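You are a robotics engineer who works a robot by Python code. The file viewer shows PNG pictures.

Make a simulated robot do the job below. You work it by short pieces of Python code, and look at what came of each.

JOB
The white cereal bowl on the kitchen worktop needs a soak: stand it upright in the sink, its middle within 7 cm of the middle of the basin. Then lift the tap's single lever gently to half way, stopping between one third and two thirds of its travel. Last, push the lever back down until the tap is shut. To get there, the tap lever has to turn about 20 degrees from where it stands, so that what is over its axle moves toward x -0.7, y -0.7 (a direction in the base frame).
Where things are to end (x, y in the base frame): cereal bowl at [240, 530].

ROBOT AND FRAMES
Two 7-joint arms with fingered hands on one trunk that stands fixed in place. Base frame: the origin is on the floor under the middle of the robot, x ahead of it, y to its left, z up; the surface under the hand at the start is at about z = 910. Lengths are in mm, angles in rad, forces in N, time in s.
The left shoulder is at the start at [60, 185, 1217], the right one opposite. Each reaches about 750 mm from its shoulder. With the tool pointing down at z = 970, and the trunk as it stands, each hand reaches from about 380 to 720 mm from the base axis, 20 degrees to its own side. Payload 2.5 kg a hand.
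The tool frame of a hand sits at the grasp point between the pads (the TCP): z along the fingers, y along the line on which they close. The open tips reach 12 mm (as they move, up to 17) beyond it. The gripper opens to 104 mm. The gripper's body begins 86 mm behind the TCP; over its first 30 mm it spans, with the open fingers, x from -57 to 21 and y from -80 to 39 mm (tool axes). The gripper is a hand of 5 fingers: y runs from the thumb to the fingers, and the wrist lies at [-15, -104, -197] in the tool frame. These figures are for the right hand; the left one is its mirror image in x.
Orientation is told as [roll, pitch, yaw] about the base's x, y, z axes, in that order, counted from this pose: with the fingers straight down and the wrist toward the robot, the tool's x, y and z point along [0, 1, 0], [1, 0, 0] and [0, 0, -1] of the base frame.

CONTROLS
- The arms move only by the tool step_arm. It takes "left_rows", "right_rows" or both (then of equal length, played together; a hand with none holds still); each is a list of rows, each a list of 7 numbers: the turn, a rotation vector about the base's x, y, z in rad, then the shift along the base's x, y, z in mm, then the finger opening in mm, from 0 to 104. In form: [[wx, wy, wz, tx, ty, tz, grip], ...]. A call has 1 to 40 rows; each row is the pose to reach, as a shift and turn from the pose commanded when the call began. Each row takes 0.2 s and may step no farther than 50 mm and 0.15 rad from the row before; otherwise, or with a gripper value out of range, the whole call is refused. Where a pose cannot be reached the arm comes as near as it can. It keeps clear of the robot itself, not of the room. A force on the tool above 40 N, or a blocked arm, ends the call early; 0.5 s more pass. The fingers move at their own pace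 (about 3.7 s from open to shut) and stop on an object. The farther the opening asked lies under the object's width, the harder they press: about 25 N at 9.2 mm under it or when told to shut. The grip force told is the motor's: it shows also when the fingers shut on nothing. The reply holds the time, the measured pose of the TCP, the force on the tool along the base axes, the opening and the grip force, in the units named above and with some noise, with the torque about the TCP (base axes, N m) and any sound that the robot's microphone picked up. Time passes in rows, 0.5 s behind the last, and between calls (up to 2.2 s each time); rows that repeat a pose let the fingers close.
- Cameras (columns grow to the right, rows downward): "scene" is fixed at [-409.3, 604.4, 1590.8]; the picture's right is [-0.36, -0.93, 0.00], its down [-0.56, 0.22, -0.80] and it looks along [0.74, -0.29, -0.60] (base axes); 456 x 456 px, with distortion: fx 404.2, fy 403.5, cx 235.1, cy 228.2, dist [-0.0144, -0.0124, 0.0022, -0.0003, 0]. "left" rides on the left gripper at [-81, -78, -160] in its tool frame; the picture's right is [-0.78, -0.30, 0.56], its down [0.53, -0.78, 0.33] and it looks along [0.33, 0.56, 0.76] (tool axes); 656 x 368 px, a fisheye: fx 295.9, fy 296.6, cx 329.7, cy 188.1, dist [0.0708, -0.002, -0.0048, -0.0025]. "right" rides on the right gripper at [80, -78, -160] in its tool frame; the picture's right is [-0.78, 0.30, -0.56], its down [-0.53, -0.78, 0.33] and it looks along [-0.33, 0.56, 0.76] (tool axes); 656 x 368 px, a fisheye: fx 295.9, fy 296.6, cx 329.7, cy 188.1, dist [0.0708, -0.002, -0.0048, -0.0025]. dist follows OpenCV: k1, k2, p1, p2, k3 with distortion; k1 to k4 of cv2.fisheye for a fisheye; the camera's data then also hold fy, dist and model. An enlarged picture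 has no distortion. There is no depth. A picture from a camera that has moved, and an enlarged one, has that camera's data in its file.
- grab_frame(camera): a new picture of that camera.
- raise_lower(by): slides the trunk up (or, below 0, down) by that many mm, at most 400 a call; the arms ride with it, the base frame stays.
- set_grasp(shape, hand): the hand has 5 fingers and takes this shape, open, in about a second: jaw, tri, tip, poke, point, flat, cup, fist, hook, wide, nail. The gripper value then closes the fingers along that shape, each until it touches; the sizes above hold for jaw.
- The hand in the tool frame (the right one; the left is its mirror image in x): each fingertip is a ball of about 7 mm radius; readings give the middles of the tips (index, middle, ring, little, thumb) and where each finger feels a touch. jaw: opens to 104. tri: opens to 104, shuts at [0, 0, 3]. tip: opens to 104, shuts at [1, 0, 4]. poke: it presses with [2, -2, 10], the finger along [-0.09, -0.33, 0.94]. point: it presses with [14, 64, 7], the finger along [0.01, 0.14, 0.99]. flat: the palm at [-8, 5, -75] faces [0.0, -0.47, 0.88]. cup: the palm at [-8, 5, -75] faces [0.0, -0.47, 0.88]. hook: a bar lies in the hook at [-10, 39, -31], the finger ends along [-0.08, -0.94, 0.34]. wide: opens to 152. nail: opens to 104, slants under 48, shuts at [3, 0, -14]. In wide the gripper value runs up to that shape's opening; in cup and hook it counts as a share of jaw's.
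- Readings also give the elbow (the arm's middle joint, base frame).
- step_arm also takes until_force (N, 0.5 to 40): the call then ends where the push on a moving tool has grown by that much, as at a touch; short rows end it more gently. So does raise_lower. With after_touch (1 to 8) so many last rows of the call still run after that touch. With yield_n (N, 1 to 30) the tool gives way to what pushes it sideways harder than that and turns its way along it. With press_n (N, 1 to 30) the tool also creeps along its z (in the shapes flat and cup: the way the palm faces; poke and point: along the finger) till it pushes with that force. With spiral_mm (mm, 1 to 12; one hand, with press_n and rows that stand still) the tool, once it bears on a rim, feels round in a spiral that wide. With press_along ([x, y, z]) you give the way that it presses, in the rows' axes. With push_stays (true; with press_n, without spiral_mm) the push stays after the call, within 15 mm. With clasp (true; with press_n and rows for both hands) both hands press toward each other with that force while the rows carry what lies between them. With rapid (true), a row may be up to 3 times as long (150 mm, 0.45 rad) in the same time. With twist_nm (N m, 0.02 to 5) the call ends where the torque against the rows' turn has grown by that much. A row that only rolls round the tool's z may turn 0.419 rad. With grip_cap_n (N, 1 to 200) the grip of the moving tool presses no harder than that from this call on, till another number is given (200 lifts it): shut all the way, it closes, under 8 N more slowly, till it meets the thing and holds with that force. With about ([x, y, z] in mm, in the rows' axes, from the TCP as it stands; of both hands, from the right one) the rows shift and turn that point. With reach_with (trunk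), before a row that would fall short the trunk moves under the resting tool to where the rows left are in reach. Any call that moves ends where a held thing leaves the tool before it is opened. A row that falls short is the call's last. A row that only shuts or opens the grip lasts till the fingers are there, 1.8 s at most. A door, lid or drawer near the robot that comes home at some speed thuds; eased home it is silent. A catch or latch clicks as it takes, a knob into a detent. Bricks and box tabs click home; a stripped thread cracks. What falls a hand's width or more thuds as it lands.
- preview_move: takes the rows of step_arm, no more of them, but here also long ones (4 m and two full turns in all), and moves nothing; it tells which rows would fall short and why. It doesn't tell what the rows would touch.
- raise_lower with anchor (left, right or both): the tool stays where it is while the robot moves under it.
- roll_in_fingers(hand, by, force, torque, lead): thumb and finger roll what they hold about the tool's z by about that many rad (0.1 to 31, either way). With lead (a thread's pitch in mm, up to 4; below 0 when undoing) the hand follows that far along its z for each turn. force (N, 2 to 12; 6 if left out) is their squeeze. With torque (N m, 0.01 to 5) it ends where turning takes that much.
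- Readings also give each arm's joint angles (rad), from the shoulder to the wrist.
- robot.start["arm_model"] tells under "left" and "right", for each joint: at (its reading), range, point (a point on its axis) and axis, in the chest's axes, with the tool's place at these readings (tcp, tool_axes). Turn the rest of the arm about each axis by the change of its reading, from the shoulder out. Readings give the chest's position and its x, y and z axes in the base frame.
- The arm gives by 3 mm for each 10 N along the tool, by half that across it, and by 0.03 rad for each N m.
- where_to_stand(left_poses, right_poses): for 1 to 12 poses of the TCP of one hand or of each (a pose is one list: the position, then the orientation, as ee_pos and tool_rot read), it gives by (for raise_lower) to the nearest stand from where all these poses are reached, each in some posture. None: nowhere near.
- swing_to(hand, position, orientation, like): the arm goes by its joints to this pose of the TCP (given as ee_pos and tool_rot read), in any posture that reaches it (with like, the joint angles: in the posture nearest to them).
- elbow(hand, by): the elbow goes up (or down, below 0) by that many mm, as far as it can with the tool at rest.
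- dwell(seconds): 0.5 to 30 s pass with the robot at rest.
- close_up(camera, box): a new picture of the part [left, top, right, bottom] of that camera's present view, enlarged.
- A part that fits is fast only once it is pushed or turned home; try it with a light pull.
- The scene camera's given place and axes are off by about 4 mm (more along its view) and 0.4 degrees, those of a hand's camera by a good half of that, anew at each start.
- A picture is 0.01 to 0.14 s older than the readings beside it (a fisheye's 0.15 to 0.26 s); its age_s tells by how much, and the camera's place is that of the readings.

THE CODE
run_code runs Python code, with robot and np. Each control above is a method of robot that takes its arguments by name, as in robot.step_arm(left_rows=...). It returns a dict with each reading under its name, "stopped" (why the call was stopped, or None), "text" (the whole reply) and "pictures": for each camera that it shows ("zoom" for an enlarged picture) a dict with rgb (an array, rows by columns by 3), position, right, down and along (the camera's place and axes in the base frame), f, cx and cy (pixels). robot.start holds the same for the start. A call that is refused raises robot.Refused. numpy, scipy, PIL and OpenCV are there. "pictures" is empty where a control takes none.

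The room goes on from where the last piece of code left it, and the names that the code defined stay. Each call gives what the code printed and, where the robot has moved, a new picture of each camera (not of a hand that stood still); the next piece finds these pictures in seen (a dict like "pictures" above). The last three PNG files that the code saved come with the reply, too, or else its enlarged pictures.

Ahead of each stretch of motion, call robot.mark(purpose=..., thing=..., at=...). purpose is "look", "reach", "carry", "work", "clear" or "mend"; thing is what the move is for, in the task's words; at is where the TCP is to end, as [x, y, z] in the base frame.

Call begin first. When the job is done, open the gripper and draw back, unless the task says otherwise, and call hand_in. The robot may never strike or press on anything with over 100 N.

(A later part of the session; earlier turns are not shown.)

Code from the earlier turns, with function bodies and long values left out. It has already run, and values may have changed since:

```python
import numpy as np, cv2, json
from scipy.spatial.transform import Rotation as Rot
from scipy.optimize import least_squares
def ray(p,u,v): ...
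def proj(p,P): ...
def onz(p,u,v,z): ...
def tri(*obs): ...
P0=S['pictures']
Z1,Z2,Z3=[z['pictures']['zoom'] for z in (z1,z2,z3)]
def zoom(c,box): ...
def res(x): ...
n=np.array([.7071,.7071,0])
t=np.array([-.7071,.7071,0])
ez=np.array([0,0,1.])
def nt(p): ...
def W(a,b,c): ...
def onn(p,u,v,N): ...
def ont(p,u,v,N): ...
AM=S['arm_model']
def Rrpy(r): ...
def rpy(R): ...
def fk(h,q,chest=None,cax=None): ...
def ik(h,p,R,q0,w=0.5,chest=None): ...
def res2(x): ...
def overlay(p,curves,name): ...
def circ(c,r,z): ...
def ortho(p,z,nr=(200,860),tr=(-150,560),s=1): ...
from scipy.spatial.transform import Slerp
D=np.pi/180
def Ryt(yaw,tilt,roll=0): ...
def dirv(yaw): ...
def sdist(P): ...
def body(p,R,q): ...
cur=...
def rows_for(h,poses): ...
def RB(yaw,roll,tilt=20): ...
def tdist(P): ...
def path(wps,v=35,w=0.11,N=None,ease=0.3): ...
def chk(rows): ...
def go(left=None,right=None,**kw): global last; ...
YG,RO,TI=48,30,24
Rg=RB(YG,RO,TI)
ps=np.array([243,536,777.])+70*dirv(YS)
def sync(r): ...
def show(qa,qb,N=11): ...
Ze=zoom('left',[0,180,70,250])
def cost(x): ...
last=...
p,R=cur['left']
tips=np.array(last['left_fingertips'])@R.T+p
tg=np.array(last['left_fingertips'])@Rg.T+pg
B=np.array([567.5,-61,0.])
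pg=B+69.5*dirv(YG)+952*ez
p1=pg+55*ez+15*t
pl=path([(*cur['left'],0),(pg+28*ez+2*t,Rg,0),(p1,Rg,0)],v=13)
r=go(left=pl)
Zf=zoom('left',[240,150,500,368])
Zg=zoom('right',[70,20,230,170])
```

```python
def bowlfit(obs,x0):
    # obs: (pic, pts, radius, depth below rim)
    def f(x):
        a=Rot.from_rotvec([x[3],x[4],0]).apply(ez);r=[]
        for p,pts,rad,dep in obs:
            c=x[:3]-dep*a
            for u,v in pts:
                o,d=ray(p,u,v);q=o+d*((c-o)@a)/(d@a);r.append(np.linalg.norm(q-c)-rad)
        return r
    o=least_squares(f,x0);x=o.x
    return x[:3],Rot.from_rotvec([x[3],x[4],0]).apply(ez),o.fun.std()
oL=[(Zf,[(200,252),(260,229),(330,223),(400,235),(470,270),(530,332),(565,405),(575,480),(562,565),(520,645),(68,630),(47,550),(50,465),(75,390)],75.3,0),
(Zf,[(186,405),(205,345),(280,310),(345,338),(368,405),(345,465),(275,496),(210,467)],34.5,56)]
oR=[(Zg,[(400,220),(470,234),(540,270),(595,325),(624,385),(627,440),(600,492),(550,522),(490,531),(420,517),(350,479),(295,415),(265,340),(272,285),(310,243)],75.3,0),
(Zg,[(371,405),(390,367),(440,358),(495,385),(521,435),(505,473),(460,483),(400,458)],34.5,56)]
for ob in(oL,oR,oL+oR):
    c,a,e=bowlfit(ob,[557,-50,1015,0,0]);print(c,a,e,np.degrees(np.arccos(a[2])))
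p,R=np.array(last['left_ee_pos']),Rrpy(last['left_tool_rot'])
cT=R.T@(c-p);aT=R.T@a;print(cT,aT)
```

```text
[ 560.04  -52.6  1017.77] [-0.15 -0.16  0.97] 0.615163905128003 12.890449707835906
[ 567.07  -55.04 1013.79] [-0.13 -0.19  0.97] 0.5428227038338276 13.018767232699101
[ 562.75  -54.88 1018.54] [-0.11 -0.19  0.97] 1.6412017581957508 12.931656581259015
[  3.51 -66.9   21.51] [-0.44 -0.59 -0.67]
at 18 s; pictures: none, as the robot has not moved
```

```python
fT=cT-63*aT
lev=np.cross(a,ez);lev=lev/np.linalg.norm(lev)*np.arccos(a[2])
Rc=cur['left'][1]
def bowlpose(foot,dyaw,k):
    R=Rot.from_rotvec([0,0,dyaw*D]).as_matrix()@Rot.from_rotvec(lev*k).as_matrix()@Rc
    return (foot-R@fT,R,0)
foot0=cur['left'][0]+Rc@fT;print(nt(foot0))
def sim(pl,q,extra=None):
    q=np.array(q,float)
    for p,R,g in pl:
        q,e=ik('left',p,R,q);bd=body(p,R,q)
        s={k:float(sdist(np.array(v)).min()-r) for k,(v,r) in bd.items()};tt={k:tdist(np.array(v))-r for k,(v,r) in bd.items()}
        ks=min(s,key=s.get);kt=min(tt,key=tt.get)
        print(nt(p).round(),q,round(e,1),'el',nt(fk('left',q)[2][3]).round(),ks,round(s[ks]),'tap',kt,round(tt[kt]),extra(p,R) if extra else '')
    return q
def bowlclr(p,R):
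    A=R@aT;u=np.cross(A,[1,0,0]);u/=np.linalg.norm(u);v=np.cross(A,u);an=np.linspace(0,6.28,24)
    pts=np.vstack([p+R@cT-d*A+r*(np.outer(np.cos(an),u)+np.outer(np.sin(an),v)) for r,d in((76,0),(67,32),(52,48),(37,63))])
    return round(sdist(pts).min()),round(tdist(pts))
DY=50
goal=np.array([245,536,734.])
wp=[(*cur['left'],0),bowlpose(W(425,-180,958),22,.3),bowlpose(W(485,70,945),DY-4,.6),bowlpose(W(520,150,860),DY,.7),bowlpose(goal+25*ez,DY,.7)]
pl=path(wp,v=30,ease=.22);print(chk(rows_for('left',pl)))
sim(pl,last['left_joint angles'],bowlclr)
print(robot.preview_move(left_rows=rows_for('left',pl))['text'])
```

```text
[ 372.06 -433.53  954.14]
(35, np.float64(32.67338414153489), np.float64(0.05230690096049634))
[ 428. -424. 1007.] [ 1.05  0.04 -0.62  1.18  0.4  -1.59  1.68] 0.0 el [ 344.  -84. 1097.] knuck 91 tap fore 332 (32, 603)
[ 429. -418. 1007.] [ 1.04  0.06 -0.62  1.21  0.4  -1.61  1.69] 0.0 el [ 346.  -80. 1094.] knuck 91 tap fore 328 (32, 598)
[ 431. -409. 1007.] [ 1.02  0.08 -0.61  1.27  0.4  -1.63  1.7 ] 0.0 el [ 348.  -73. 1089.] knuck 90 tap fore 321 (32, 590)
[ 433. -396. 1007.] [ 0.99  0.11 -0.6   1.34  0.4  -1.67  1.72] 0.0 el [ 352.  -64. 1082.] knuck 90 tap fore 312 (33, 578)
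[ 436. -379. 1007.] [ 0.95  0.16 -0.58  1.43  0.41 -1.71  1.74] 0.0 el [ 356.  -51. 1074.] knuck 90 tap fore 301 (33, 562)
[ 440. -358. 1007.] [ 0.9   0.2  -0.55  1.52  0.42 -1.75  1.76] 0.0 el [ 359.  -36. 1065.] knuck 90 tap fore 289 (34, 543)
[ 444. -334. 1007.] [ 0.85  0.26 -0.52  1.63  0.43 -1.8   1.79] 0.0 el [ 363.  -18. 1056.] knuck 89 tap fore 275 (34, 521)
[ 449. -306. 1007.] [ 0.79  0.32 -0.47  1.74  0.45 -1.85  1.81] 0.0 el [ 366.    2. 1048.] knuck 89 tap fore 261 (35, 495)
[ 454. -277. 1007.] [ 0.73  0.38 -0.42  1.84  0.47 -1.89  1.83] 0.0 el [ 368.   24. 1040.] fore 86 tap fore 248 (35, 469)
[ 459. -248. 1007.] [ 0.67  0.44 -0.36  1.93  0.49 -1.92  1.85] 0.0 el [ 368.   46. 1034.] fore 80 tap fore 236 (36, 443)
[ 464. -219. 1007.] [ 0.6   0.49 -0.28  2.02  0.52 -1.95  1.87] 0.0 el [ 367.   68. 1029.] fore 75 tap fore 227 (37, 416)
[ 469. -190. 1007.] [ 0.53  0.55 -0.2   2.09  0.56 -1.97  1.88] 0.0 el [ 364.   90. 1025.] fore 71 tap fore 219 (37, 390)
[ 474. -161. 1007.] [ 0.44  0.6  -0.1   2.15  0.59 -1.98  1.88] 0.0 el [ 359.  113. 1022.] fore 68 tap fore 212 (38, 364)
[ 479. -132. 1007.] [ 0.35  0.63  0.01  2.21  0.63 -1.99  1.88] 0.0 el [ 352.  135. 1020.] fore 66 tap fore 205 (39, 337)
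[ 484. -102. 1006.] [ 0.25  0.66  0.15  2.25  0.66 -1.99  1.86] 0.0 el [ 342.  156. 1017.] fore 63 tap fore 200 (39, 311)
[ 488.  -72. 1006.] [ 0.15  0.67  0.29  2.29  0.69 -2.    1.84] 0.0 el [ 329.  175. 1013.] fore 59 tap fore 194 (39, 284)
[ 492.  -41. 1005.] [ 0.05  0.66  0.44  2.32  0.71 -2.    1.8 ] 0.0 el [ 314.  190. 1010.] fore 56 tap flange 180 (38, 257)
[ 496.  -10. 1003.] [-0.04  0.64  0.59  2.33  0.74 -2.    1.75] 0.0 el [ 299.  203. 1007.] fore 53 tap flange 157 (38, 231)
[ 500.   20. 1001.] [-0.11  0.62  0.72  2.32  0.75 -1.99  1.69] 0.0 el [ 284.  212. 1004.] fore 50 tap flange 136 (36, 206)
[505.  49. 999.] [-0.17  0.59  0.85  2.3   0.77 -1.99  1.64] 0.0 el [ 272.  219. 1002.] fore 48 tap flange 117 (35, 183)
[510.  77. 996.] [-0.21  0.57  0.95  2.26  0.78 -1.97  1.58] 0.0 el [ 262.  225. 1001.] fore 47 tap cam 95 (36, 162)
[516. 102. 993.] [-0.24  0.56  1.03  2.21  0.79 -1.96  1.52] 0.0 el [ 255.  230. 1001.] fore 47 tap cam 70 (50, 145)
[523. 126. 989.] [-0.26  0.56  1.1   2.15  0.8  -1.93  1.46] 0.0 el [ 251.  234. 1003.] fore 49 tap cam 48 (61, 130)
[530. 147. 976.] [-0.29  0.54  1.14  2.08  0.8  -1.88  1.39] 0.0 el [ 244.  237. 1002.] fore 48 tap cam 28 (67, 125)
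[537. 168. 955.] [-0.31  0.52  1.17  1.99  0.78 -1.79  1.32] 0.0 el [235. 237. 999.] fore 45 tap cam 14 (74, 134)
[545. 187. 929.] [-0.33  0.49  1.17  1.89  0.76 -1.7   1.24] 0.0 el [228. 236. 997.] fore 43 tap cam 7 (81, 152)
[553. 204. 904.] [-0.33  0.49  1.17  1.77  0.75 -1.61  1.17] 0.0 el [226. 236. 997.] fore 43 tap cam 9 (83, 173)
[560. 219. 882.] [-0.32  0.5   1.17  1.65  0.75 -1.53  1.09] 0.0 el [229. 236. 997.] fore 43 tap cam 22 (90, 167)
[567. 231. 862.] [-0.31  0.51  1.16  1.54  0.75 -1.46  1.03] 0.0 el [233. 236. 998.] fore 44 tap cam 40 (84, 161)
[573. 241. 844.] [-0.3   0.52  1.15  1.44  0.76 -1.4   0.97] 0.0 el [238. 236. 999.] fore 45 tap cam 58 (67, 159)
[577. 248. 830.] [-0.28  0.54  1.15  1.35  0.76 -1.35  0.92] 0.0 el [ 243.  235. 1001.] fore 47 tap cam 73 (52, 159)
[581. 254. 818.] [-0.27  0.55  1.14  1.28  0.76 -1.3   0.88] 0.0 el [ 248.  234. 1002.] fore 48 tap cam 85 (40, 160)
[583. 257. 809.] [-0.26  0.56  1.13  1.22  0.77 -1.27  0.85] 0.0 el [ 252.  234. 1003.] fore 47 tap cam 94 (31, 161)
[585. 259. 804.] [-0.25  0.57  1.13  1.18  0.77 -1.26  0.84] 0.0 el [ 255.  234. 1004.] fore 45 tap cam 99 (26, 162)
[585. 260. 802.] [-0.24  0.57  1.13  1.17  0.77 -1.25  0.83] 0.0 el [ 256.  233. 1004.] fore 45 tap cam 101 (25, 163)
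every row is in reach
left fingertips at the last pose, as now bent (base frame): [[236.0, 602.0, 801.0], [222.0, 596.0, 794.0], [208.0, 588.0, 791.0], [189.0, 589.0, 793.0], [233.0, 590.0, 808.0]]
at 18 s; pictures: scene
```

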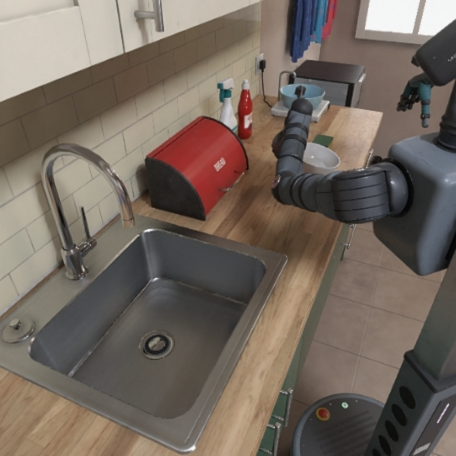

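```python
DY=42
goal=np.array([244,535,734.])
wp=[(*cur['left'],0),bowlpose(W(425,-190,955),4,.2),bowlpose(W(468,0,947),14,.4),bowlpose(W(482,85,912),24,.5),bowlpose(W(497,115,820),34,.65),bowlpose(W(527,172,772),DY-2,.7),bowlpose(goal+20*ez,DY,.7)]
pl=path(wp,v=30,ease=.22);print(chk(rows_for('left',pl)))
sim(pl,last['left_joint angles'],bowlclr)
print(robot.preview_move(left_rows=rows_for('left',pl))['text'])
print('handle',nt(tri((P0['left'],396,103),(P0['right'],197,111))[0]))
```

```text
(34, np.float64(33.25881166202206), np.float64(0.056259101682477976))
[ 428. -424. 1007.] [ 1.05  0.04 -0.62  1.18  0.4  -1.59  1.68] 0.0 el [ 344.  -84. 1097.] knuck 91 tap fore 332 (32, 603)
[ 429. -418. 1007.] [ 1.04  0.06 -0.61  1.21  0.4  -1.6   1.68] 0.0 el [ 346.  -80. 1094.] knuck 91 tap fore 327 (32, 597)
[ 432. -408. 1007.] [ 1.02  0.09 -0.61  1.27  0.41 -1.63  1.68] 0.0 el [ 350.  -72. 1089.] knuck 91 tap fore 319 (32, 587)
[ 435. -394. 1007.] [ 0.99  0.13 -0.59  1.34  0.43 -1.65  1.67] 0.0 el [ 354.  -61. 1082.] knuck 90 tap fore 309 (32, 574)
[ 439. -377. 1007.] [ 0.95  0.17 -0.57  1.42  0.45 -1.69  1.67] 0.0 el [ 359.  -48. 1075.] knuck 90 tap fore 296 (33, 556)
[ 443. -355. 1007.] [ 0.91  0.23 -0.54  1.51  0.47 -1.72  1.67] 0.0 el [ 364.  -31. 1067.] knuck 90 tap fore 281 (33, 535)
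[ 449. -330. 1007.] [ 0.86  0.3  -0.5   1.61  0.5  -1.76  1.66] 0.0 el [ 369.  -10. 1059.] knuck 90 tap fore 265 (33, 510)
[ 455. -301. 1007.] [ 0.8   0.37 -0.45  1.71  0.54 -1.79  1.66] 0.0 el [ 374.   13. 1052.] knuck 89 tap fore 248 (34, 481)
[ 462. -272. 1006.] [ 0.74  0.44 -0.39  1.8   0.58 -1.81  1.65] 0.0 el [ 376.   37. 1046.] knuck 88 tap fore 232 (34, 453)
[ 468. -243. 1006.] [ 0.67  0.51 -0.32  1.88  0.63 -1.82  1.64] 0.0 el [ 377.   62. 1042.] knuck 88 tap fore 218 (34, 425)
[ 474. -213. 1006.] [ 0.6   0.58 -0.24  1.94  0.68 -1.83  1.62] 0.0 el [ 377.   87. 1039.] fore 86 tap fore 207 (34, 396)
[ 481. -184. 1005.] [ 0.52  0.64 -0.15  1.99  0.74 -1.83  1.6 ] 0.0 el [ 374.  111. 1037.] fore 84 tap fore 196 (34, 368)
[ 487. -155. 1005.] [ 0.43  0.7  -0.04  2.03  0.79 -1.83  1.57] 0.0 el [ 369.  136. 1036.] fore 83 tap fore 185 (35, 340)
[ 494. -125. 1004.] [ 0.33  0.74  0.08  2.06  0.84 -1.82  1.53] 0.0 el [ 361.  159. 1036.] fore 82 tap fore 175 (34, 313)
[ 500.  -96. 1003.] [ 0.23  0.77  0.22  2.08  0.89 -1.82  1.49] 0.0 el [ 352.  179. 1035.] fore 81 tap fore 163 (34, 286)
[ 507.  -67. 1002.] [ 0.13  0.78  0.36  2.08  0.92 -1.82  1.43] 0.0 el [ 341.  195. 1033.] fore 79 tap fore 149 (33, 259)
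[ 513.  -37. 1000.] [ 0.04  0.77  0.49  2.07  0.94 -1.82  1.37] 0.0 el [ 329.  208. 1031.] fore 77 tap fore 130 (32, 234)
[519.  -8. 998.] [-0.03  0.76  0.62  2.06  0.96 -1.83  1.3 ] 0.0 el [ 317.  218. 1028.] fore 74 tap fore 108 (30, 210)
[524.  20. 995.] [-0.09  0.74  0.73  2.04  0.97 -1.84  1.24] 0.0 el [ 306.  226. 1026.] fore 72 tap fore 88 (28, 188)
[527.  50. 990.] [-0.16  0.71  0.85  2.01  0.98 -1.84  1.18] 0.0 el [ 294.  233. 1023.] fore 69 tap flange 69 (28, 169)
[530.  82. 979.] [-0.22  0.68  0.95  1.98  0.97 -1.83  1.11] 0.0 el [ 279.  239. 1019.] fore 65 tap flange 53 (38, 155)
[532. 108. 966.] [-0.26  0.64  1.02  1.94  0.95 -1.8   1.06] 0.0 el [ 265.  242. 1015.] fore 61 tap flange 47 (44, 149)
[535. 125. 949.] [-0.29  0.6   1.05  1.89  0.92 -1.75  1.03] 0.0 el [ 255.  242. 1010.] fore 56 tap cam 37 (48, 154)
[538. 136. 921.] [-0.31  0.55  1.04  1.85  0.88 -1.68  1.01] 0.0 el [ 242.  238. 1002.] fore 48 tap cam 25 (47, 174)
[540. 146. 889.] [-0.32  0.49  1.03  1.78  0.84 -1.59  0.97] 0.0 el [230. 233. 995.] fore 41 tap cam 19 (50, 200)
[544. 159. 863.] [-0.32  0.47  1.03  1.69  0.81 -1.51  0.94] 0.0 el [225. 229. 991.] fore 37 tap cam 25 (59, 212)
[550. 178. 844.] [-0.31  0.47  1.04  1.59  0.81 -1.44  0.9 ] 0.0 el [226. 229. 992.] fore 38 tap cam 36 (65, 202)
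[559. 199. 829.] [-0.3   0.5   1.06  1.46  0.81 -1.39  0.84] 0.0 el [233. 231. 995.] fore 41 tap cam 50 (51, 191)
[567. 217. 817.] [-0.28  0.53  1.07  1.35  0.82 -1.34  0.79] 0.0 el [242. 233. 999.] fore 45 tap cam 65 (40, 183)
[575. 230. 809.] [-0.26  0.57  1.08  1.25  0.83 -1.31  0.75] 0.0 el [ 252.  235. 1003.] fore 48 tap cam 78 (32, 178)
[582. 241. 804.] [-0.24  0.6   1.08  1.15  0.84 -1.28  0.71] 0.0 el [ 261.  236. 1008.] fore 48 tap cam 88 (26, 173)
[587. 249. 800.] [-0.23  0.63  1.08  1.08  0.85 -1.25  0.68] 0.0 el [ 269.  237. 1012.] fore 50 tap cam 95 (22, 169)
[590. 253. 798.] [-0.22  0.65  1.08  1.04  0.85 -1.24  0.66] 0.0 el [ 273.  238. 1015.] fore 51 tap cam 100 (20, 167)
[591. 255. 797.] [-0.21  0.66  1.08  1.02  0.85 -1.24  0.65] 0.0 el [ 275.  238. 1016.] fore 52 tap cam 101 (20, 167)
every row is in reach
left fingertips at the last pose, as now bent (base frame): [[244.0, 602.0, 796.0], [229.0, 598.0, 789.0], [215.0, 592.0, 786.0], [196.0, 596.0, 788.0], [240.0, 590.0, 803.0]]
handle [ 579.82 -237.13  938.16]
at 18 s; pictures: scene
```

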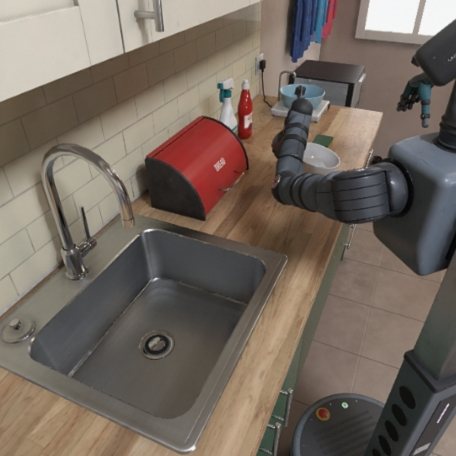

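```python
pfin=bowlpose(goal,DY,.7)[0]
robot.mark(purpose='carry',thing='white cereal bowl',at=pfin.tolist())
wp=[(*cur['left'],0),bowlpose(W(420,-190,958),4,.2),bowlpose(W(458,0,950),14,.4),bowlpose(W(468,80,922),22,.5)]
pl=path(wp,v=32,ease=.3);print(chk(rows_for('left',pl)))
r=go(left=pl)
Zh=zoom('left',[240,150,500,368]);Zi=zoom('scene',[100,170,300,370])
```

```text
(25, np.float64(31.780998815333827), np.float64(0.03444953312757065))
time_s: 24.0
left_ee_pos: [291.0, 446.7, 970.3]
left_tool_rot: [-0.545, 0.524, 1.214]
left_contact_force: [0.7, -0.3, -3.9]
left_ft_torque: [0.26, -0.02, 0.02]
left_grip_width: 2.3
left_gripper_force: 24.9
left_shape: jaw
left_fingertips: [[-7.4, 4.9, 3.3], [11.8, 4.8, 3.4], [27.9, 1.4, 0.0], [41.9, 3.0, -13.0], [-0.3, -8.7, 1.8]]
left_touch: [[-9.1, 4.1, -2.5], [9.7, 0.6, 3.8], [26.5, -4.5, 1.5], -, [-1.9, -4.4, 0.2]]
left_joint angles: [-0.496, 0.707, 1.052, 1.995, 1.101, -1.663, 1.169]
left_elbow: [-19.9, 376.7, 1041.6]
right_ee_pos: [383.6, -219.5, 1190.5]
right_tool_rot: [0.002, 0.004, -0.177]
right_contact_force: [0.3, -0.1, 0.2]
right_ft_torque: [0.0, -0.01, 0.01]
right_grip_width: 103.6
right_gripper_force: 0.0
right_shape: jaw
right_fingertips: [[5.6, 58.3, 3.6], [-11.5, 58.5, 4.3], [-27.9, 59.0, 0.3], [-42.8, 56.8, -18.8], [0.1, -59.1, 2.3]]
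right_joint angles: [2.133, 1.157, -1.45, 2.182, -1.616, 1.717, -1.979]
right_elbow: [166.8, -424.8, 1285.9]
left joints allow a turn about the tool's z of: [2.443, -1.745]
trunk travel left (down, up): [-772.0, 78.0]
chest position: [2.4, 0.3, 1218.0]
chest axes: [[1.0, 0.0, -0.002], [0.0, 1.0, -0.0009], [0.002, 0.0009, 1.0]]
at 24 s; pictures: scene, left, 041_zoom.png, 042_zoom.png
```

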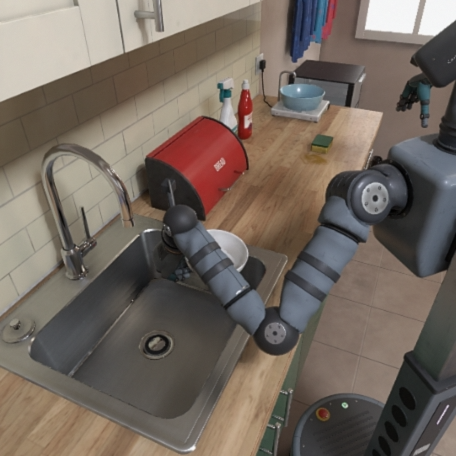

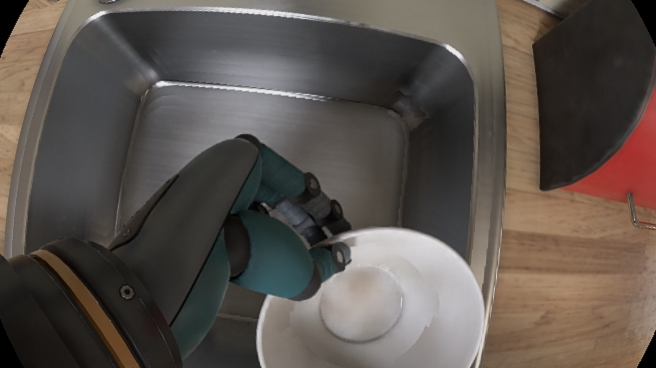

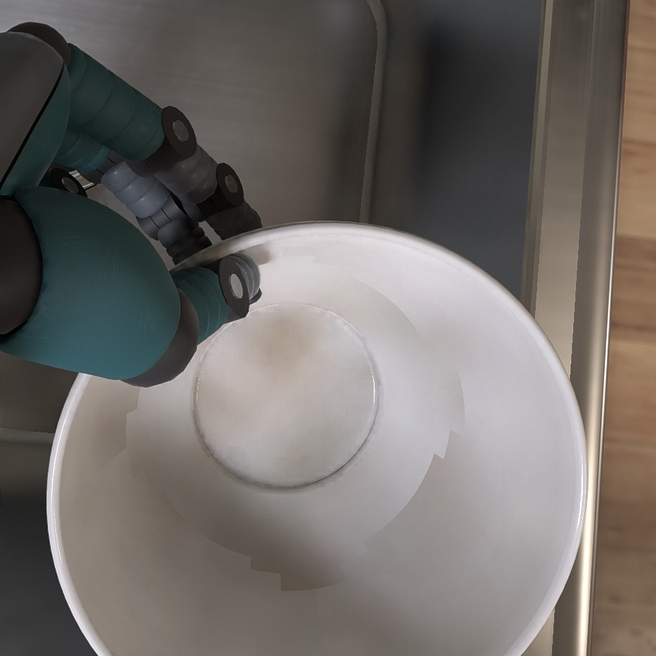

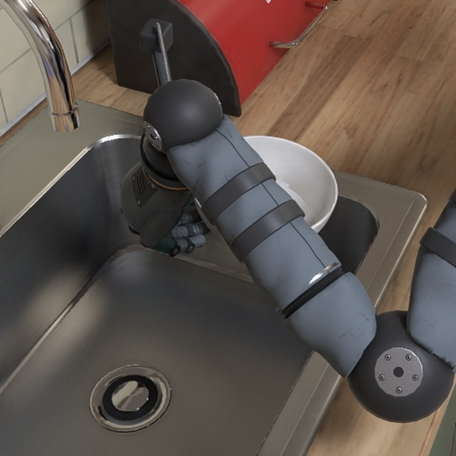

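```python
P2=dict(seen)
p,R=np.array(last['left_ee_pos']),Rrpy(last['left_tool_rot'])
oL=[(Zh,[(200,252),(260,228),(330,221),(400,231),(470,264),(535,328),(574,405),(586,480),(573,565),(530,645),(75,625),(50,545),(51,465),(75,385)],75.3,0),
(Zh,[(193,400),(212,338),(285,303),(355,330),(379,398),(355,457),(285,488),(217,457)],34.5,56)]
c,a,e=bowlfit(oL,[*(p+R@cT),0,0]);print(nt(c),a,e,np.degrees(np.arccos(a[2])))
cT=R.T@(c-p);aT=R.T@a;fT=cT-63*aT;print(cT,aT)
lev=np.cross(a,ez);lev=lev/np.linalg.norm(lev)*np.arccos(a[2]);Rc=cur['left'][1]
print(nt(p+R@fT))
wp=[(*cur['left'],0),bowlpose(W(480,108,825),10,.2),bowlpose(W(520,170,772),18,.45),bowlpose(goal+16*ez,20,.5)]
pl=path(wp,v=24,ease=.3);print(chk(rows_for('left',pl)))
sim(pl,last['left_joint angles'],bowlclr);print(np.degrees(rpy(pl[-1][1])))
for z in (725,735,745): print(z,nt(onz(P2['left'],280,92,z)),nt(onz(P2['left'],405,180,z)),nt(onz(P2['left'],124,180,z)),nt(onz(P0['scene'],115,325,z)),nt(onz(P0['scene'],205,288,z)))
```

```text
[462.86  76.75 987.39] [-0.12 -0.1   0.99] 0.6595340143754677 8.956559502811528
[  4.74 -66.83  19.21] [-0.35 -0.61 -0.71]
[472.65  76.15 925.16]
(16, np.float64(24.238752600250404), np.float64(0.03942751723741161))
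[521. 112. 966.] [-0.49  0.7   1.04  1.97  1.1  -1.65  1.16] 0.0 el [ 247.  280. 1040.] fore 86 tap flange 57 (49, 151)
[520. 113. 958.] [-0.5   0.68  1.03  1.97  1.08 -1.63  1.15] 0.0 el [ 242.  279. 1037.] fore 83 tap cam 56 (45, 157)
[519. 116. 945.] [-0.51  0.65  1.02  1.97  1.06 -1.6   1.15] 0.0 el [ 235.  277. 1033.] fore 79 tap cam 54 (41, 166)
[518. 121. 928.] [-0.52  0.62  1.    1.95  1.02 -1.56  1.13] 0.0 el [ 226.  275. 1028.] fore 74 tap cam 50 (34, 178)
[519. 129. 908.] [-0.52  0.58  0.98  1.91  0.99 -1.51  1.12] 0.0 el [ 217.  272. 1023.] fore 69 tap cam 44 (29, 193)
[521. 139. 888.] [-0.52  0.55  0.97  1.86  0.96 -1.46  1.09] 0.0 el [ 211.  268. 1019.] fore 65 tap cam 38 (33, 206)
[524. 149. 870.] [-0.52  0.53  0.96  1.8   0.94 -1.42  1.07] 0.0 el [ 207.  266. 1015.] fore 61 tap cam 38 (37, 219)
[528. 162. 855.] [-0.51  0.52  0.95  1.73  0.93 -1.38  1.05] 0.0 el [ 207.  264. 1014.] fore 60 tap cam 39 (43, 227)
[535. 178. 841.] [-0.5   0.53  0.96  1.64  0.93 -1.34  1.02] 0.0 el [ 211.  263. 1014.] fore 60 tap cam 43 (52, 216)
[545. 196. 828.] [-0.47  0.56  0.96  1.52  0.94 -1.31  0.98] 0.0 el [ 220.  262. 1015.] fore 61 tap cam 51 (51, 204)
[556. 214. 816.] [-0.44  0.59  0.96  1.4   0.95 -1.27  0.93] 0.0 el [ 232.  262. 1018.] fore 61 tap cam 64 (40, 193)
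[567. 229. 806.] [-0.4   0.63  0.95  1.27  0.96 -1.24  0.88] 0.0 el [ 245.  260. 1021.] fore 58 tap cam 78 (30, 184)
[576. 241. 799.] [-0.37  0.67  0.94  1.15  0.97 -1.21  0.82] 0.0 el [ 257.  259. 1025.] fore 57 tap cam 90 (23, 178)
[583. 249. 795.] [-0.33  0.71  0.94  1.06  0.98 -1.19  0.78] 0.0 el [ 268.  258. 1028.] knuck 53 tap cam 99 (19, 173)
[587. 254. 792.] [-0.31  0.73  0.93  1.    0.99 -1.18  0.75] 0.0 el [ 275.  256. 1031.] knuck 51 tap cam 104 (16, 170)
[589. 256. 791.] [-0.3   0.73  0.93  0.98  0.99 -1.17  0.74] 0.0 el [ 277.  256. 1032.] knuck 50 tap cam 106 (15, 169)
[-28.91  34.27  90.69]
725 [723.85 198.54 725.  ] [613.   -14.42 725.  ] [550.66 432.71 725.  ] [721.86 192.23 725.  ] [562.22 -29.53 725.  ]
735 [719.59 197.01 735.  ] [611.26 -11.1  735.  ] [550.34 425.84 735.  ] [715.12 198.29 735.  ] [557.32 -20.91 735.  ]
745 [715.32 195.48 745.  ] [609.52  -7.78 745.  ] [550.02 418.97 745.  ] [708.37 204.35 745.  ] [552.42 -12.29 745.  ]
at 24 s; pictures: none, as the robot has not moved
```

```python
def brief(r):
    return '\n'.join(l for l in r['text'].split('\n') if not l.startswith(('right','chest','trunk')))
import io,contextlib
def go2(**kw):
    with contextlib.redirect_stdout(io.StringIO()): r=go(**kw)
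    if 'out of reach' in r['text']: sync(r)
    print(brief(r),'\n');return r
robot.mark(purpose='carry',thing='white cereal bowl',at=(pl[-1][0]-16*ez).tolist())
r=go2(left=pl)
if not r['stopped'] and 'out of reach' not in r['text'] and r['left_contact_force'][2]<-1.5:
    p,R=cur['left']
    r=go2(left=[(p-ez*2.5*i,R,0) for i in range(1,13)],until_force=2.0)
Zh=zoom('left',[240,150,500,368]);Zi=zoom('scene',[100,260,230,390])
```

```text
time_s: 27.7
left_ee_pos: [237.0, 596.2, 792.4]
left_tool_rot: [-0.499, 0.597, 1.586]
left_contact_force: [-0.2, 0.4, -3.5]
left_ft_torque: [0.2, 0.0, -0.01]
left_grip_width: 2.1
left_gripper_force: 24.8
left_shape: jaw
left_fingertips: [[-6.8, 5.3, 3.6], [12.6, 5.4, 2.7], [26.8, -0.3, -1.0], [41.9, 3.0, -13.0], [-0.3, -8.7, 1.8]]
left_touch: [[-7.4, 3.6, -0.6], [12.0, 0.2, 2.5], [25.9, -3.7, -0.5], -, [-1.4, -3.5, 0.1]]
left_joint angles: [-0.309, 0.723, 0.939, 1.009, 0.974, -1.183, 0.754]
left_elbow: [13.3, 375.5, 1030.6]
left joints allow a turn about the tool's z of: [0.873, -0.873] 

time_s: 29.6
left_ee_pos: [236.0, 597.2, 780.6]
left_tool_rot: [-0.505, 0.6, 1.583]
left_contact_force: [0.6, 0.7, -2.1]
left_ft_torque: [0.12, 0.03, 0.03]
left_grip_width: 2.3
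left_gripper_force: 24.9
left_shape: jaw
left_fingertips: [[-6.8, 5.3, 3.6], [12.7, 3.9, 0.5], [26.8, -0.3, -1.0], [41.9, 3.0, -13.0], [-0.3, -8.7, 1.8]]
left_touch: [[-7.2, 3.9, -1.2], [11.0, 0.3, 1.6], [25.9, -4.5, -1.0], -, [-1.0, -3.2, 0.3]]
left_joint angles: [-0.281, 0.723, 0.927, 0.946, 0.979, -1.152, 0.71]
left_elbow: [19.6, 378.4, 1027.7]
left joints allow a turn about the tool's z of: [0.698, -0.698]
stopped in row 7 (left hand): the force on the tool changed by as much as was asked; the commanded pose now lies on the row's line, as far along as the tool got
at 30 s; pictures: scene, left, 046_zoom.png, 047_zoom.png
```

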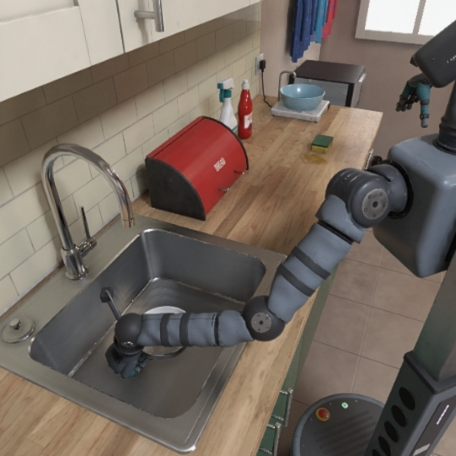

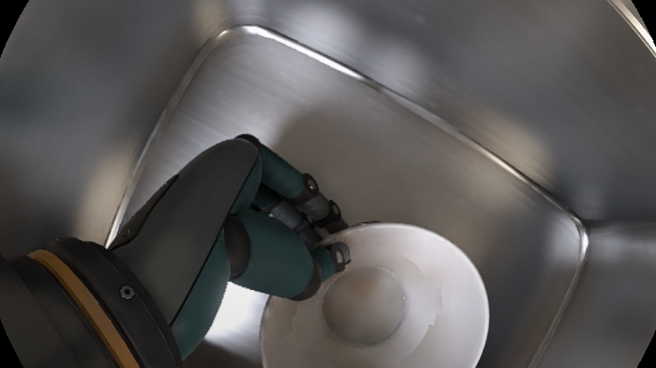

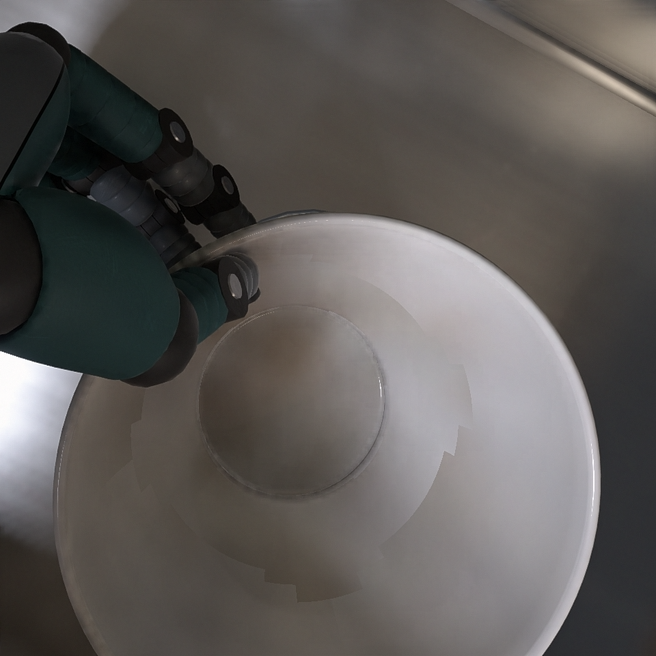

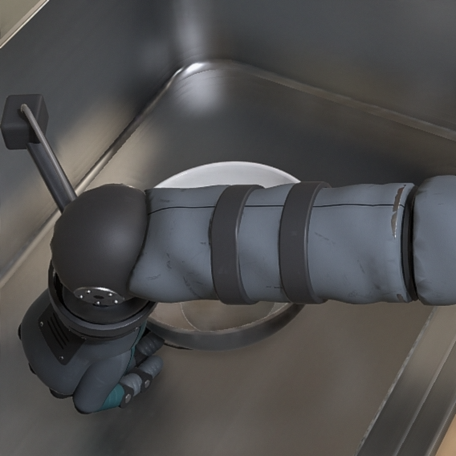

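```python
p,R=cur['left']
oL=[(Zh,[(200,248),(260,223),(340,213),(410,224),(480,256),(545,322),(587,400),(600,480),(587,565),(548,645),(80,625),(57,545),(56,465),(79,385)],75.3,0),
(Zh,[(199,403),(218,342),(290,306),(360,335),(385,402),(360,466),(290,497),(223,465)],34.5,56)]
c,a,e=bowlfit(oL,[*(p+R@cT),0,0]);print(c,nt(c),a,e,np.degrees(np.arccos(a[2])))
for nm,(u1,u2) in dict(root=((274,217),(299,281)),dot=((310,257),(343,330)),neck=((166,272),(62,365)),base=((212,415),(385,378))).items():
    X,e=tri((Z3,*u1),(Ze,*u2));print(nm,nt(X),e)
print(nt(onn(Ze,355,279,778)),nt(onn(Ze,290,265,778)),nt(onn(Ze,422,295,778)))
print(nt(ont(Ze,355,279,140)),nt(ont(Ze,290,265,140)),nt(ont(Ze,422,295,140)),nt(ont(Ze,0,249,150)),nt(ont(Ze,290,280,150)))
# lever line from two planes
def plane(p,a,b):
    o,d1=ray(p,*a);_,d2=ray(p,*b);N=np.cross(d1,d2);N/=np.linalg.norm(N);return N,N@o
N1,k1=plane(Z3,(236,38),(274,217));N2,k2=plane(Ze,(0,249),(290,280))
dl=np.cross(N1,N2);dl/=dl[2];print(nt(dl))
o,d=ray(Z3,236,38);top=o+d*(k2-N2@o)/(N2@d);print(nt(top), 25/Z3['f']*((top-o)@Z3['along']))
print('wall',nt(onz(Ze,520,170,912)),nt(onz(Z3,350,172,912)))
```

```text
[244.01 533.18 804.26] [549.55 204.48 804.26] [-0.01 -0.02  1.  ] 0.46157982183894464 1.314311038240863
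root [782.26 148.1  974.35] [0.22960790850036591, 0.2296079085002436]
dot [763.97 151.81 961.58] [1.1978901761335248, 1.197890176133475]
neck [781.02 210.76 992.03] [0.8675164704576325, 0.8675164704577328]
base [781.2  210.81 912.06] [1.0721739021366434, 1.072173902136533]
[778.   137.08 967.33] [778.   132.84 986.04] [778.   142.96 945.37]
[780.12 140.   965.37] [783.24 140.   981.46] [775.88 140.   947.47] [ 784.42  150.   1035.58] [783.82 150.   975.5 ]
[-0.02 -0.05  1.  ]
[ 780.22  143.78 1065.65] 10.299992758140501
wall [845.49 135.81 912.  ] [836.64  47.33 912.  ]
at 30 s; pictures: none, as the robot has not moved
```

```python
AX=W(781,147,962)
RL=RB(135,85,0);print(nt(RL.T))
pL=W(781,146,1046)
preL=pL-55*RL[:,2]
p,R=cur['left']
sl=Slerp([0,1],Rot.from_matrix([R,RL]))
G=32
wp=[(p,R,G),(p+40*ez+6*dirv(90),R,G),(p+85*ez+6*dirv(90),sl(.2).as_matrix(),G),(W(625,195,955),sl(.68).as_matrix(),G+2),(W(680,152,1035),sl(.96).as_matrix(),G+4),(preL,RL,G+4)]
pl=path(wp,v=28,w=.1,ease=.25);print(chk(rows_for('left',pl)))
tipsT=np.array([[-5.8,23,4],[11,24,4],[27,24,.5],[43,24,-12],[0,-22,3]])
rimW=circ(c,74,803)
qq=sim(pl,last['left_joint angles'],lambda p,R:round(np.linalg.norm((tipsT@R.T+p)[:,None]-rimW[None],axis=2).min()-9))
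def lev_pose(ang,g=0,p=None,R=None):
    Q=Rot.from_rotvec(-t*ang*D).as_matrix()
    return (AX+Q@((pL if p is None else p)-AX),Q@(RL if R is None else R),g)
more=[lev_pose(x) for x in(0,10,20)]
sim(more,qq)
print(robot.preview_move(left_rows=rows_for('left',pl+more))['text'])
```

```text
[[-0.09  0.   -1.  ]
 [ 0.    1.    0.  ]
 [ 1.   -0.   -0.09]]
(24, np.float64(26.790127162297512), np.float64(0.12840309004303838))
[589. 256. 783.] [-0.27  0.73  0.92  0.93  0.98 -1.16  0.71] 0.0 el [ 281.  252. 1031.] knuck 42 tap cam 113 21
[590. 257. 791.] [-0.29  0.74  0.93  0.96  0.98 -1.18  0.73] 0.0 el [ 280.  254. 1032.] knuck 50 tap cam 107 18
[592. 258. 803.] [-0.3   0.75  0.95  0.99  0.98 -1.21  0.75] 0.0 el [ 280.  258. 1035.] knuck 62 tap cam 98 9
[593. 260. 818.] [-0.33  0.76  0.97  1.04  0.99 -1.24  0.78] 0.0 el [ 278.  262. 1039.] fore 76 tap cam 88 5
[593. 260. 832.] [-0.36  0.75  1.01  1.12  0.98 -1.27  0.83] 0.0 el [ 272.  266. 1038.] fore 80 tap cam 77 5
[593. 260. 846.] [-0.41  0.67  1.07  1.27  0.94 -1.25  0.92] 0.0 el [ 252.  266. 1029.] fore 75 tap cam 65 13
[593. 260. 859.] [-0.43  0.57  1.11  1.44  0.86 -1.19  1.02] 0.0 el [ 228.  260. 1015.] fore 61 tap cam 57 24
[594. 259. 872.] [-0.43  0.49  1.14  1.56  0.79 -1.15  1.09] 0.0 el [ 211.  252. 1005.] fore 51 tap cam 53 36
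[595. 255. 884.] [-0.42  0.42  1.15  1.67  0.71 -1.12  1.17] 0.0 el [198. 241. 995.] fore 41 tap cam 51 46
[597. 247. 895.] [-0.39  0.35  1.15  1.77  0.6  -1.08  1.25] 0.0 el [189. 225. 984.] fore 30 tap cam 49 54
[600. 237. 907.] [-0.34  0.27  1.13  1.86  0.47 -1.05  1.32] 0.0 el [183. 206. 973.] fore 19 tap cam 49 64
[605. 226. 918.] [-0.27  0.2   1.11  1.92  0.33 -1.01  1.38] 0.0 el [180. 181. 963.] fore 9 tap cam 51 74
[611. 215. 929.] [-0.19  0.13  1.08  1.97  0.18 -0.96  1.43] 0.0 el [180. 154. 954.] fore 0 tap cam 57 86
[618. 204. 942.] [-0.11  0.06  1.06  2.01  0.03 -0.91  1.48] 0.0 el [182. 125. 949.] fore -5 tap cam 64 97
[626. 194. 957.] [-0.01 -0.01  1.04  2.02 -0.13 -0.84  1.52] 0.0 el [188.  94. 947.] fore -7 tap cam 73 109
[636. 185. 975.] [ 0.1  -0.07  1.04  2.01 -0.3  -0.76  1.57] 0.0 el [198.  61. 949.] fore -5 tap cam 82 125
[648. 175. 996.] [ 0.24 -0.13  1.05  1.98 -0.51 -0.66  1.64] 0.0 el [212.  23. 957.] fore 3 tap knuck 66 145
[ 662.  164. 1016.] [ 0.39 -0.18  1.08  1.92 -0.72 -0.54  1.73] 0.0 el [229. -12. 972.] fore 18 tap knuck 49 165
[ 676.  155. 1031.] [ 0.52 -0.21  1.13  1.86 -0.93 -0.43  1.82] 0.0 el [245. -40. 989.] fore 35 tap knuck 42 182
[ 689.  149. 1040.] [ 0.62 -0.21  1.17  1.79 -1.09 -0.36  1.92] 0.0 el [ 260.  -55. 1004.] fore 50 tap knuck 44 194
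[ 704.  147. 1045.] [ 0.69 -0.19  1.2   1.71 -1.24 -0.32  2.02] 0.0 el [ 275.  -60. 1015.] fore 61 tap knuck 50 203
[ 716.  146. 1049.] [ 0.73 -0.16  1.21  1.65 -1.35 -0.31  2.11] 0.0 el [ 286.  -60. 1021.] fore 67 tap knuck 56 210
[ 724.  146. 1050.] [ 0.75 -0.14  1.21  1.61 -1.41 -0.31  2.17] 0.0 el [ 293.  -58. 1023.] fore 69 tap knuck 61 215
[ 726.  146. 1051.] [ 0.75 -0.13  1.21  1.6  -1.43 -0.31  2.19] 0.0 el [ 295.  -58. 1024.] fore 70 tap knuck 63 216
[ 781.  146. 1046.] [ 0.74  0.09  1.07  1.27 -1.66 -0.44  2.56] 0.0 el [ 335.  -15. 1026.] fore 72 tap knuck 34 
[ 766.  146. 1045.] [ 0.45  0.24  0.7   1.26 -1.57 -0.69  2.99] 2.1 el [316.  54. 990.] fore 36 tap knuck 44 
[ 752.  146. 1041.] [ 0.39  0.17  0.75  1.42 -1.57 -0.62  2.99] 41.4 el [294.  50. 978.] fore 23 tap knuck 48 
left hand would fall short: row 27 (row 27: joint 7 at its end (1 is at the shoulder); short by 15.0 mm and 0.175 rad; another posture of the arm reaches the last pose; with reach_with the robot looks for a place from which the rows are in reach)
left fingertips at the last pose, as now bent (base frame): [[427.0, 641.0, 1048.0], [429.0, 641.0, 1029.0], [434.0, 640.0, 1015.0], [426.0, 636.0, 997.0], [437.0, 630.0, 1043.0]]
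at 30 s; pictures: scene
```

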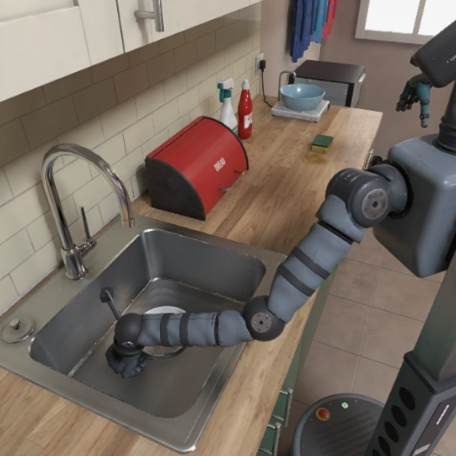

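```python
def ikel(p,R,q0,tel):
    rg=np.array(AM['left']['range'])
    def f(q):
        a,b,J=fk('left',q)
        return np.r_[a-p,300*Rot.from_matrix(b@R.T).as_rotvec(),.05*(J[3]@t-tel),.05*(q-q0)]
    o=least_squares(f,q0,bounds=(rg[:,0]-.5,rg[:,1]+.5));return o.x,np.linalg.norm(o.fun[:6])
for yaw,roll in((135,55),(135,65),(125,60)):
    RL=RB(yaw,roll,0)
    for ang in(0,20):
        for tel in(0,100,180,250):
            p,R,_=lev_pose(ang);q,e=ikel(p,R,np.array([.4,.4,.6,1.3,-.9,-.7,2.2]),tel)
            print(yaw,roll,ang,q,round(e,1),nt(fk('left',q)[2][[3,5]]).ravel().round())
```

```text
135 55 0 [ 0.86  0.25  0.85  1.27 -1.09 -1.03  1.74] 0.0 [ 374.    0. 1059.  611.   42. 1147.]
135 55 0 [ 0.6   0.6   0.35  1.27 -0.61 -1.37  2.05] 0.0 [ 383.  100. 1047.  611.   42. 1147.]
135 55 0 [ 0.57  1.01 -0.23  1.27 -0.08 -1.51  2.47] 0.0 [ 400.  180. 1103.  611.   42. 1147.]
135 55 0 [ 1.09  1.27 -1.18  1.27  0.36 -1.47  2.82] 0.1 [ 415.  203. 1178.  611.   42. 1147.]
135 55 20 [ 0.61  0.09  0.9   1.5  -1.16 -0.72  2.08] 0.0 [ 316.    0. 1005.  558.   42. 1078.]
135 55 20 [ 0.34  0.41  0.49  1.5  -0.88 -1.1   2.37] 0.0 [ 324.  100.  992.  558.   42. 1078.]
135 55 20 [ 0.21  0.77  0.13  1.5  -0.57 -1.36  2.69] 0.0 [ 348.  180. 1032.  558.   42. 1078.]
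135 55 20 [ 0.46  1.25 -0.69  1.5  -0.07 -1.53  3.19] 0.1 [ 391.  226. 1137.  558.   42. 1078.]
135 65 0 [ 0.77  0.19  0.88  1.33 -1.12 -0.86  1.9 ] 0.0 [ 356.    0. 1038.  596.   42. 1116.]
135 65 0 [ 0.5   0.53  0.4   1.33 -0.72 -1.22  2.21] 0.0 [ 364.  100. 1025.  596.   42. 1116.]
135 65 0 [ 0.42  0.93 -0.09  1.33 -0.29 -1.42  2.59] 0.0 [ 385.  180. 1076.  596.   42. 1116.]
135 65 0 [ 0.85  1.26 -0.99  1.33  0.16 -1.45  3.  ] 0.1 [ 408.  209. 1160.  596.   42. 1116.]
135 65 20 [ 0.58  0.06  0.94  1.43 -1.42 -0.55  2.46] 0.0 [ 306.    0.  998.  554.   42. 1043.]
135 65 20 [ 0.3   0.37  0.49  1.44 -1.08 -0.96  2.66] 0.0 [ 312.  100.  985.  554.   42. 1043.]
135 65 20 [ 0.17  0.74  0.09  1.44 -0.75 -1.29  2.93] 0.0 [ 340.  180. 1025.  554.   42. 1043.]
135 65 20 [ 0.4   1.19 -0.67  1.44 -0.27 -1.53  3.36] 0.1 [ 388.  220. 1119.  554.   42. 1043.]
125 60 0 [ 0.8   0.2   0.97  1.42 -0.82 -0.85  1.45] 0.0 [ 360.    0. 1042.  587.   74. 1132.]
125 60 0 [ 0.49  0.51  0.56  1.43 -0.54 -1.14  1.87] 0.0 [ 359.  100. 1020.  587.   74. 1132.]
125 60 0 [ 0.31  0.84  0.23  1.43 -0.25 -1.28  2.24] 0.0 [ 368.  180. 1053.  587.   74. 1132.]
125 60 0 [ 0.63  1.37 -0.76  1.43  0.24 -1.28  2.84] 0.0 [ 394.  237. 1171.  587.   74. 1132.]
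125 60 20 [ 0.57  0.05  1.04  1.55 -0.86 -0.44  1.77] 0.0 [ 303.    0.  997.  541.   74. 1055.]
125 60 20 [ 0.26  0.33  0.65  1.55 -0.85 -0.77  2.28] 0.0 [ 299.  100.  977.  541.   74. 1055.]
125 60 20 [ 0.07  0.63  0.36  1.55 -0.7  -1.03  2.61] 0.0 [ 314.  180. 1005.  541.   74. 1055.]
125 60 20 [ 0.03  1.22 -0.27  1.55 -0.3  -1.34  3.19] 0.0 [ 367.  250. 1119.  541.   74. 1055.]
at 30 s; pictures: none, as the robot has not moved
```

```python
RL=RB(131,60,0)
preL=pL-50*RL[:,2]
p,R=cur['left']
sl=Slerp([0,1],Rot.from_matrix([R,RL]))
G=36
wp=[(p,R,G),(p+42*ez+10*dirv(90),R,G),(p+85*ez+8*dirv(90)-6*n,sl(.2).as_matrix(),G),(W(615,190,945),sl(.6).as_matrix(),G),(W(672,150,1040),sl(.92).as_matrix(),G),(preL,RL,G)]
pl=path(wp,v=28,w=.1,ease=.25);print(chk(rows_for('left',pl)))
tipsT[:4,1]+=2;tipsT[4,1]-=2
qq=sim(pl,last['left_joint angles'],lambda p,R:round(np.linalg.norm((tipsT@R.T+p)[:,None]-rimW[None],axis=2).min()-9))
more=[lev_pose(x) for x in(0,10,20)]
sim(more,qq)
print(robot.preview_move(left_rows=rows_for('left',pl+more))['text'])
```

```text
(21, np.float64(29.158564290851135), np.float64(0.12030169129173837))
[590. 256. 783.] [-0.27  0.74  0.92  0.93  0.98 -1.16  0.71] 0.0 el [ 282.  252. 1031.] knuck 42 tap cam 113 22
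[592. 258. 792.] [-0.28  0.75  0.93  0.95  0.98 -1.18  0.72] 0.0 el [ 282.  255. 1033.] knuck 50 tap cam 107 18
[594. 261. 805.] [-0.3   0.76  0.95  0.97  0.99 -1.21  0.74] 0.0 el [ 283.  258. 1037.] knuck 64 tap cam 98 13
[596. 262. 821.] [-0.32  0.78  0.97  1.02  0.99 -1.25  0.77] 0.0 el [ 282.  263. 1042.] fore 79 tap cam 88 9
[595. 263. 838.] [-0.38  0.74  1.03  1.15  0.97 -1.27  0.86] 0.0 el [ 269.  268. 1038.] fore 82 tap cam 73 12
[591. 262. 856.] [-0.43  0.64  1.09  1.38  0.88 -1.26  1.  ] 0.0 el [ 241.  267. 1025.] fore 71 tap cam 55 23
[588. 259. 873.] [-0.45  0.55  1.12  1.56  0.78 -1.25  1.13] 0.0 el [ 221.  262. 1015.] fore 61 tap cam 41 37
[589. 247. 889.] [-0.44  0.49  1.11  1.71  0.66 -1.26  1.26] 0.0 el [ 210.  252. 1005.] fore 51 tap cam 26 52
[594. 230. 905.] [-0.4   0.44  1.07  1.84  0.51 -1.27  1.39] 0.0 el [206. 239. 994.] fore 40 tap cam 13 68
[602. 211. 921.] [-0.34  0.4   1.    1.94  0.35 -1.3   1.51] 0.0 el [208. 223. 985.] fore 31 tap cam 13 87
[611. 194. 938.] [-0.27  0.38  0.93  2.01  0.18 -1.34  1.61] 0.0 el [216. 207. 978.] fore 24 tap cam 24 104
[622. 183. 958.] [-0.2   0.38  0.86  2.04  0.03 -1.37  1.69] 0.0 el [228. 194. 974.] fore 20 tap cam 37 122
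[634. 174. 982.] [-0.12  0.39  0.78  2.06 -0.11 -1.42  1.77] 0.0 el [245. 181. 973.] fore 19 tap cam 52 143
[ 647.  164. 1006.] [-0.03  0.42  0.7   2.05 -0.25 -1.47  1.83] 0.0 el [264. 168. 975.] fore 21 tap knuck 41 165
[ 662.  156. 1028.] [ 0.06  0.45  0.62  2.01 -0.37 -1.5   1.88] 0.0 el [284. 156. 980.] fore 26 tap knuck 26 187
[ 677.  148. 1044.] [ 0.15  0.48  0.55  1.95 -0.45 -1.52  1.92] 0.0 el [303. 145. 987.] fore 33 tap knuck 27 204
[ 696.  146. 1056.] [ 0.23  0.51  0.51  1.86 -0.49 -1.5   1.95] 0.0 el [320. 138. 995.] fore 41 tap knuck 37 218
[ 713.  147. 1063.] [ 0.29  0.54  0.48  1.78 -0.51 -1.48  1.97] 0.0 el [ 334.  134. 1004.] fore 50 tap knuck 46 229
[ 727.  148. 1068.] [ 0.33  0.56  0.46  1.71 -0.51 -1.45  1.98] 0.0 el [ 343.  131. 1011.] fore 57 tap flange 53 237
[ 735.  149. 1070.] [ 0.36  0.57  0.45  1.66 -0.52 -1.44  1.99] 0.0 el [ 349.  129. 1015.] fore 61 tap flange 54 242
[ 738.  149. 1071.] [ 0.37  0.58  0.45  1.65 -0.52 -1.43  1.99] 0.0 el [ 351.  129. 1017.] fore 63 tap flange 54 243
[ 781.  146. 1046.] [ 0.49  0.6   0.38  1.36 -0.56 -1.27  2.09] 0.0 el [ 369.  117. 1032.] fore 79 tap knuck 19 
[ 766.  146. 1045.] [ 0.33  0.54  0.42  1.47 -0.67 -1.16  2.28] 0.0 el [ 341.  127. 1008.] fore 54 tap knuck 38 
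[ 752.  146. 1041.] [ 0.22  0.49  0.42  1.51 -0.85 -1.04  2.54] 0.0 el [315. 134. 991.] fore 37 tap knuck 55 
every row is in reach
left fingertips at the last pose, as now bent (base frame): [[430.0, 642.0, 1047.0], [425.0, 638.0, 1028.0], [425.0, 632.0, 1015.0], [412.0, 625.0, 1002.0], [437.0, 630.0, 1042.0]]
at 30 s; pictures: scene
```

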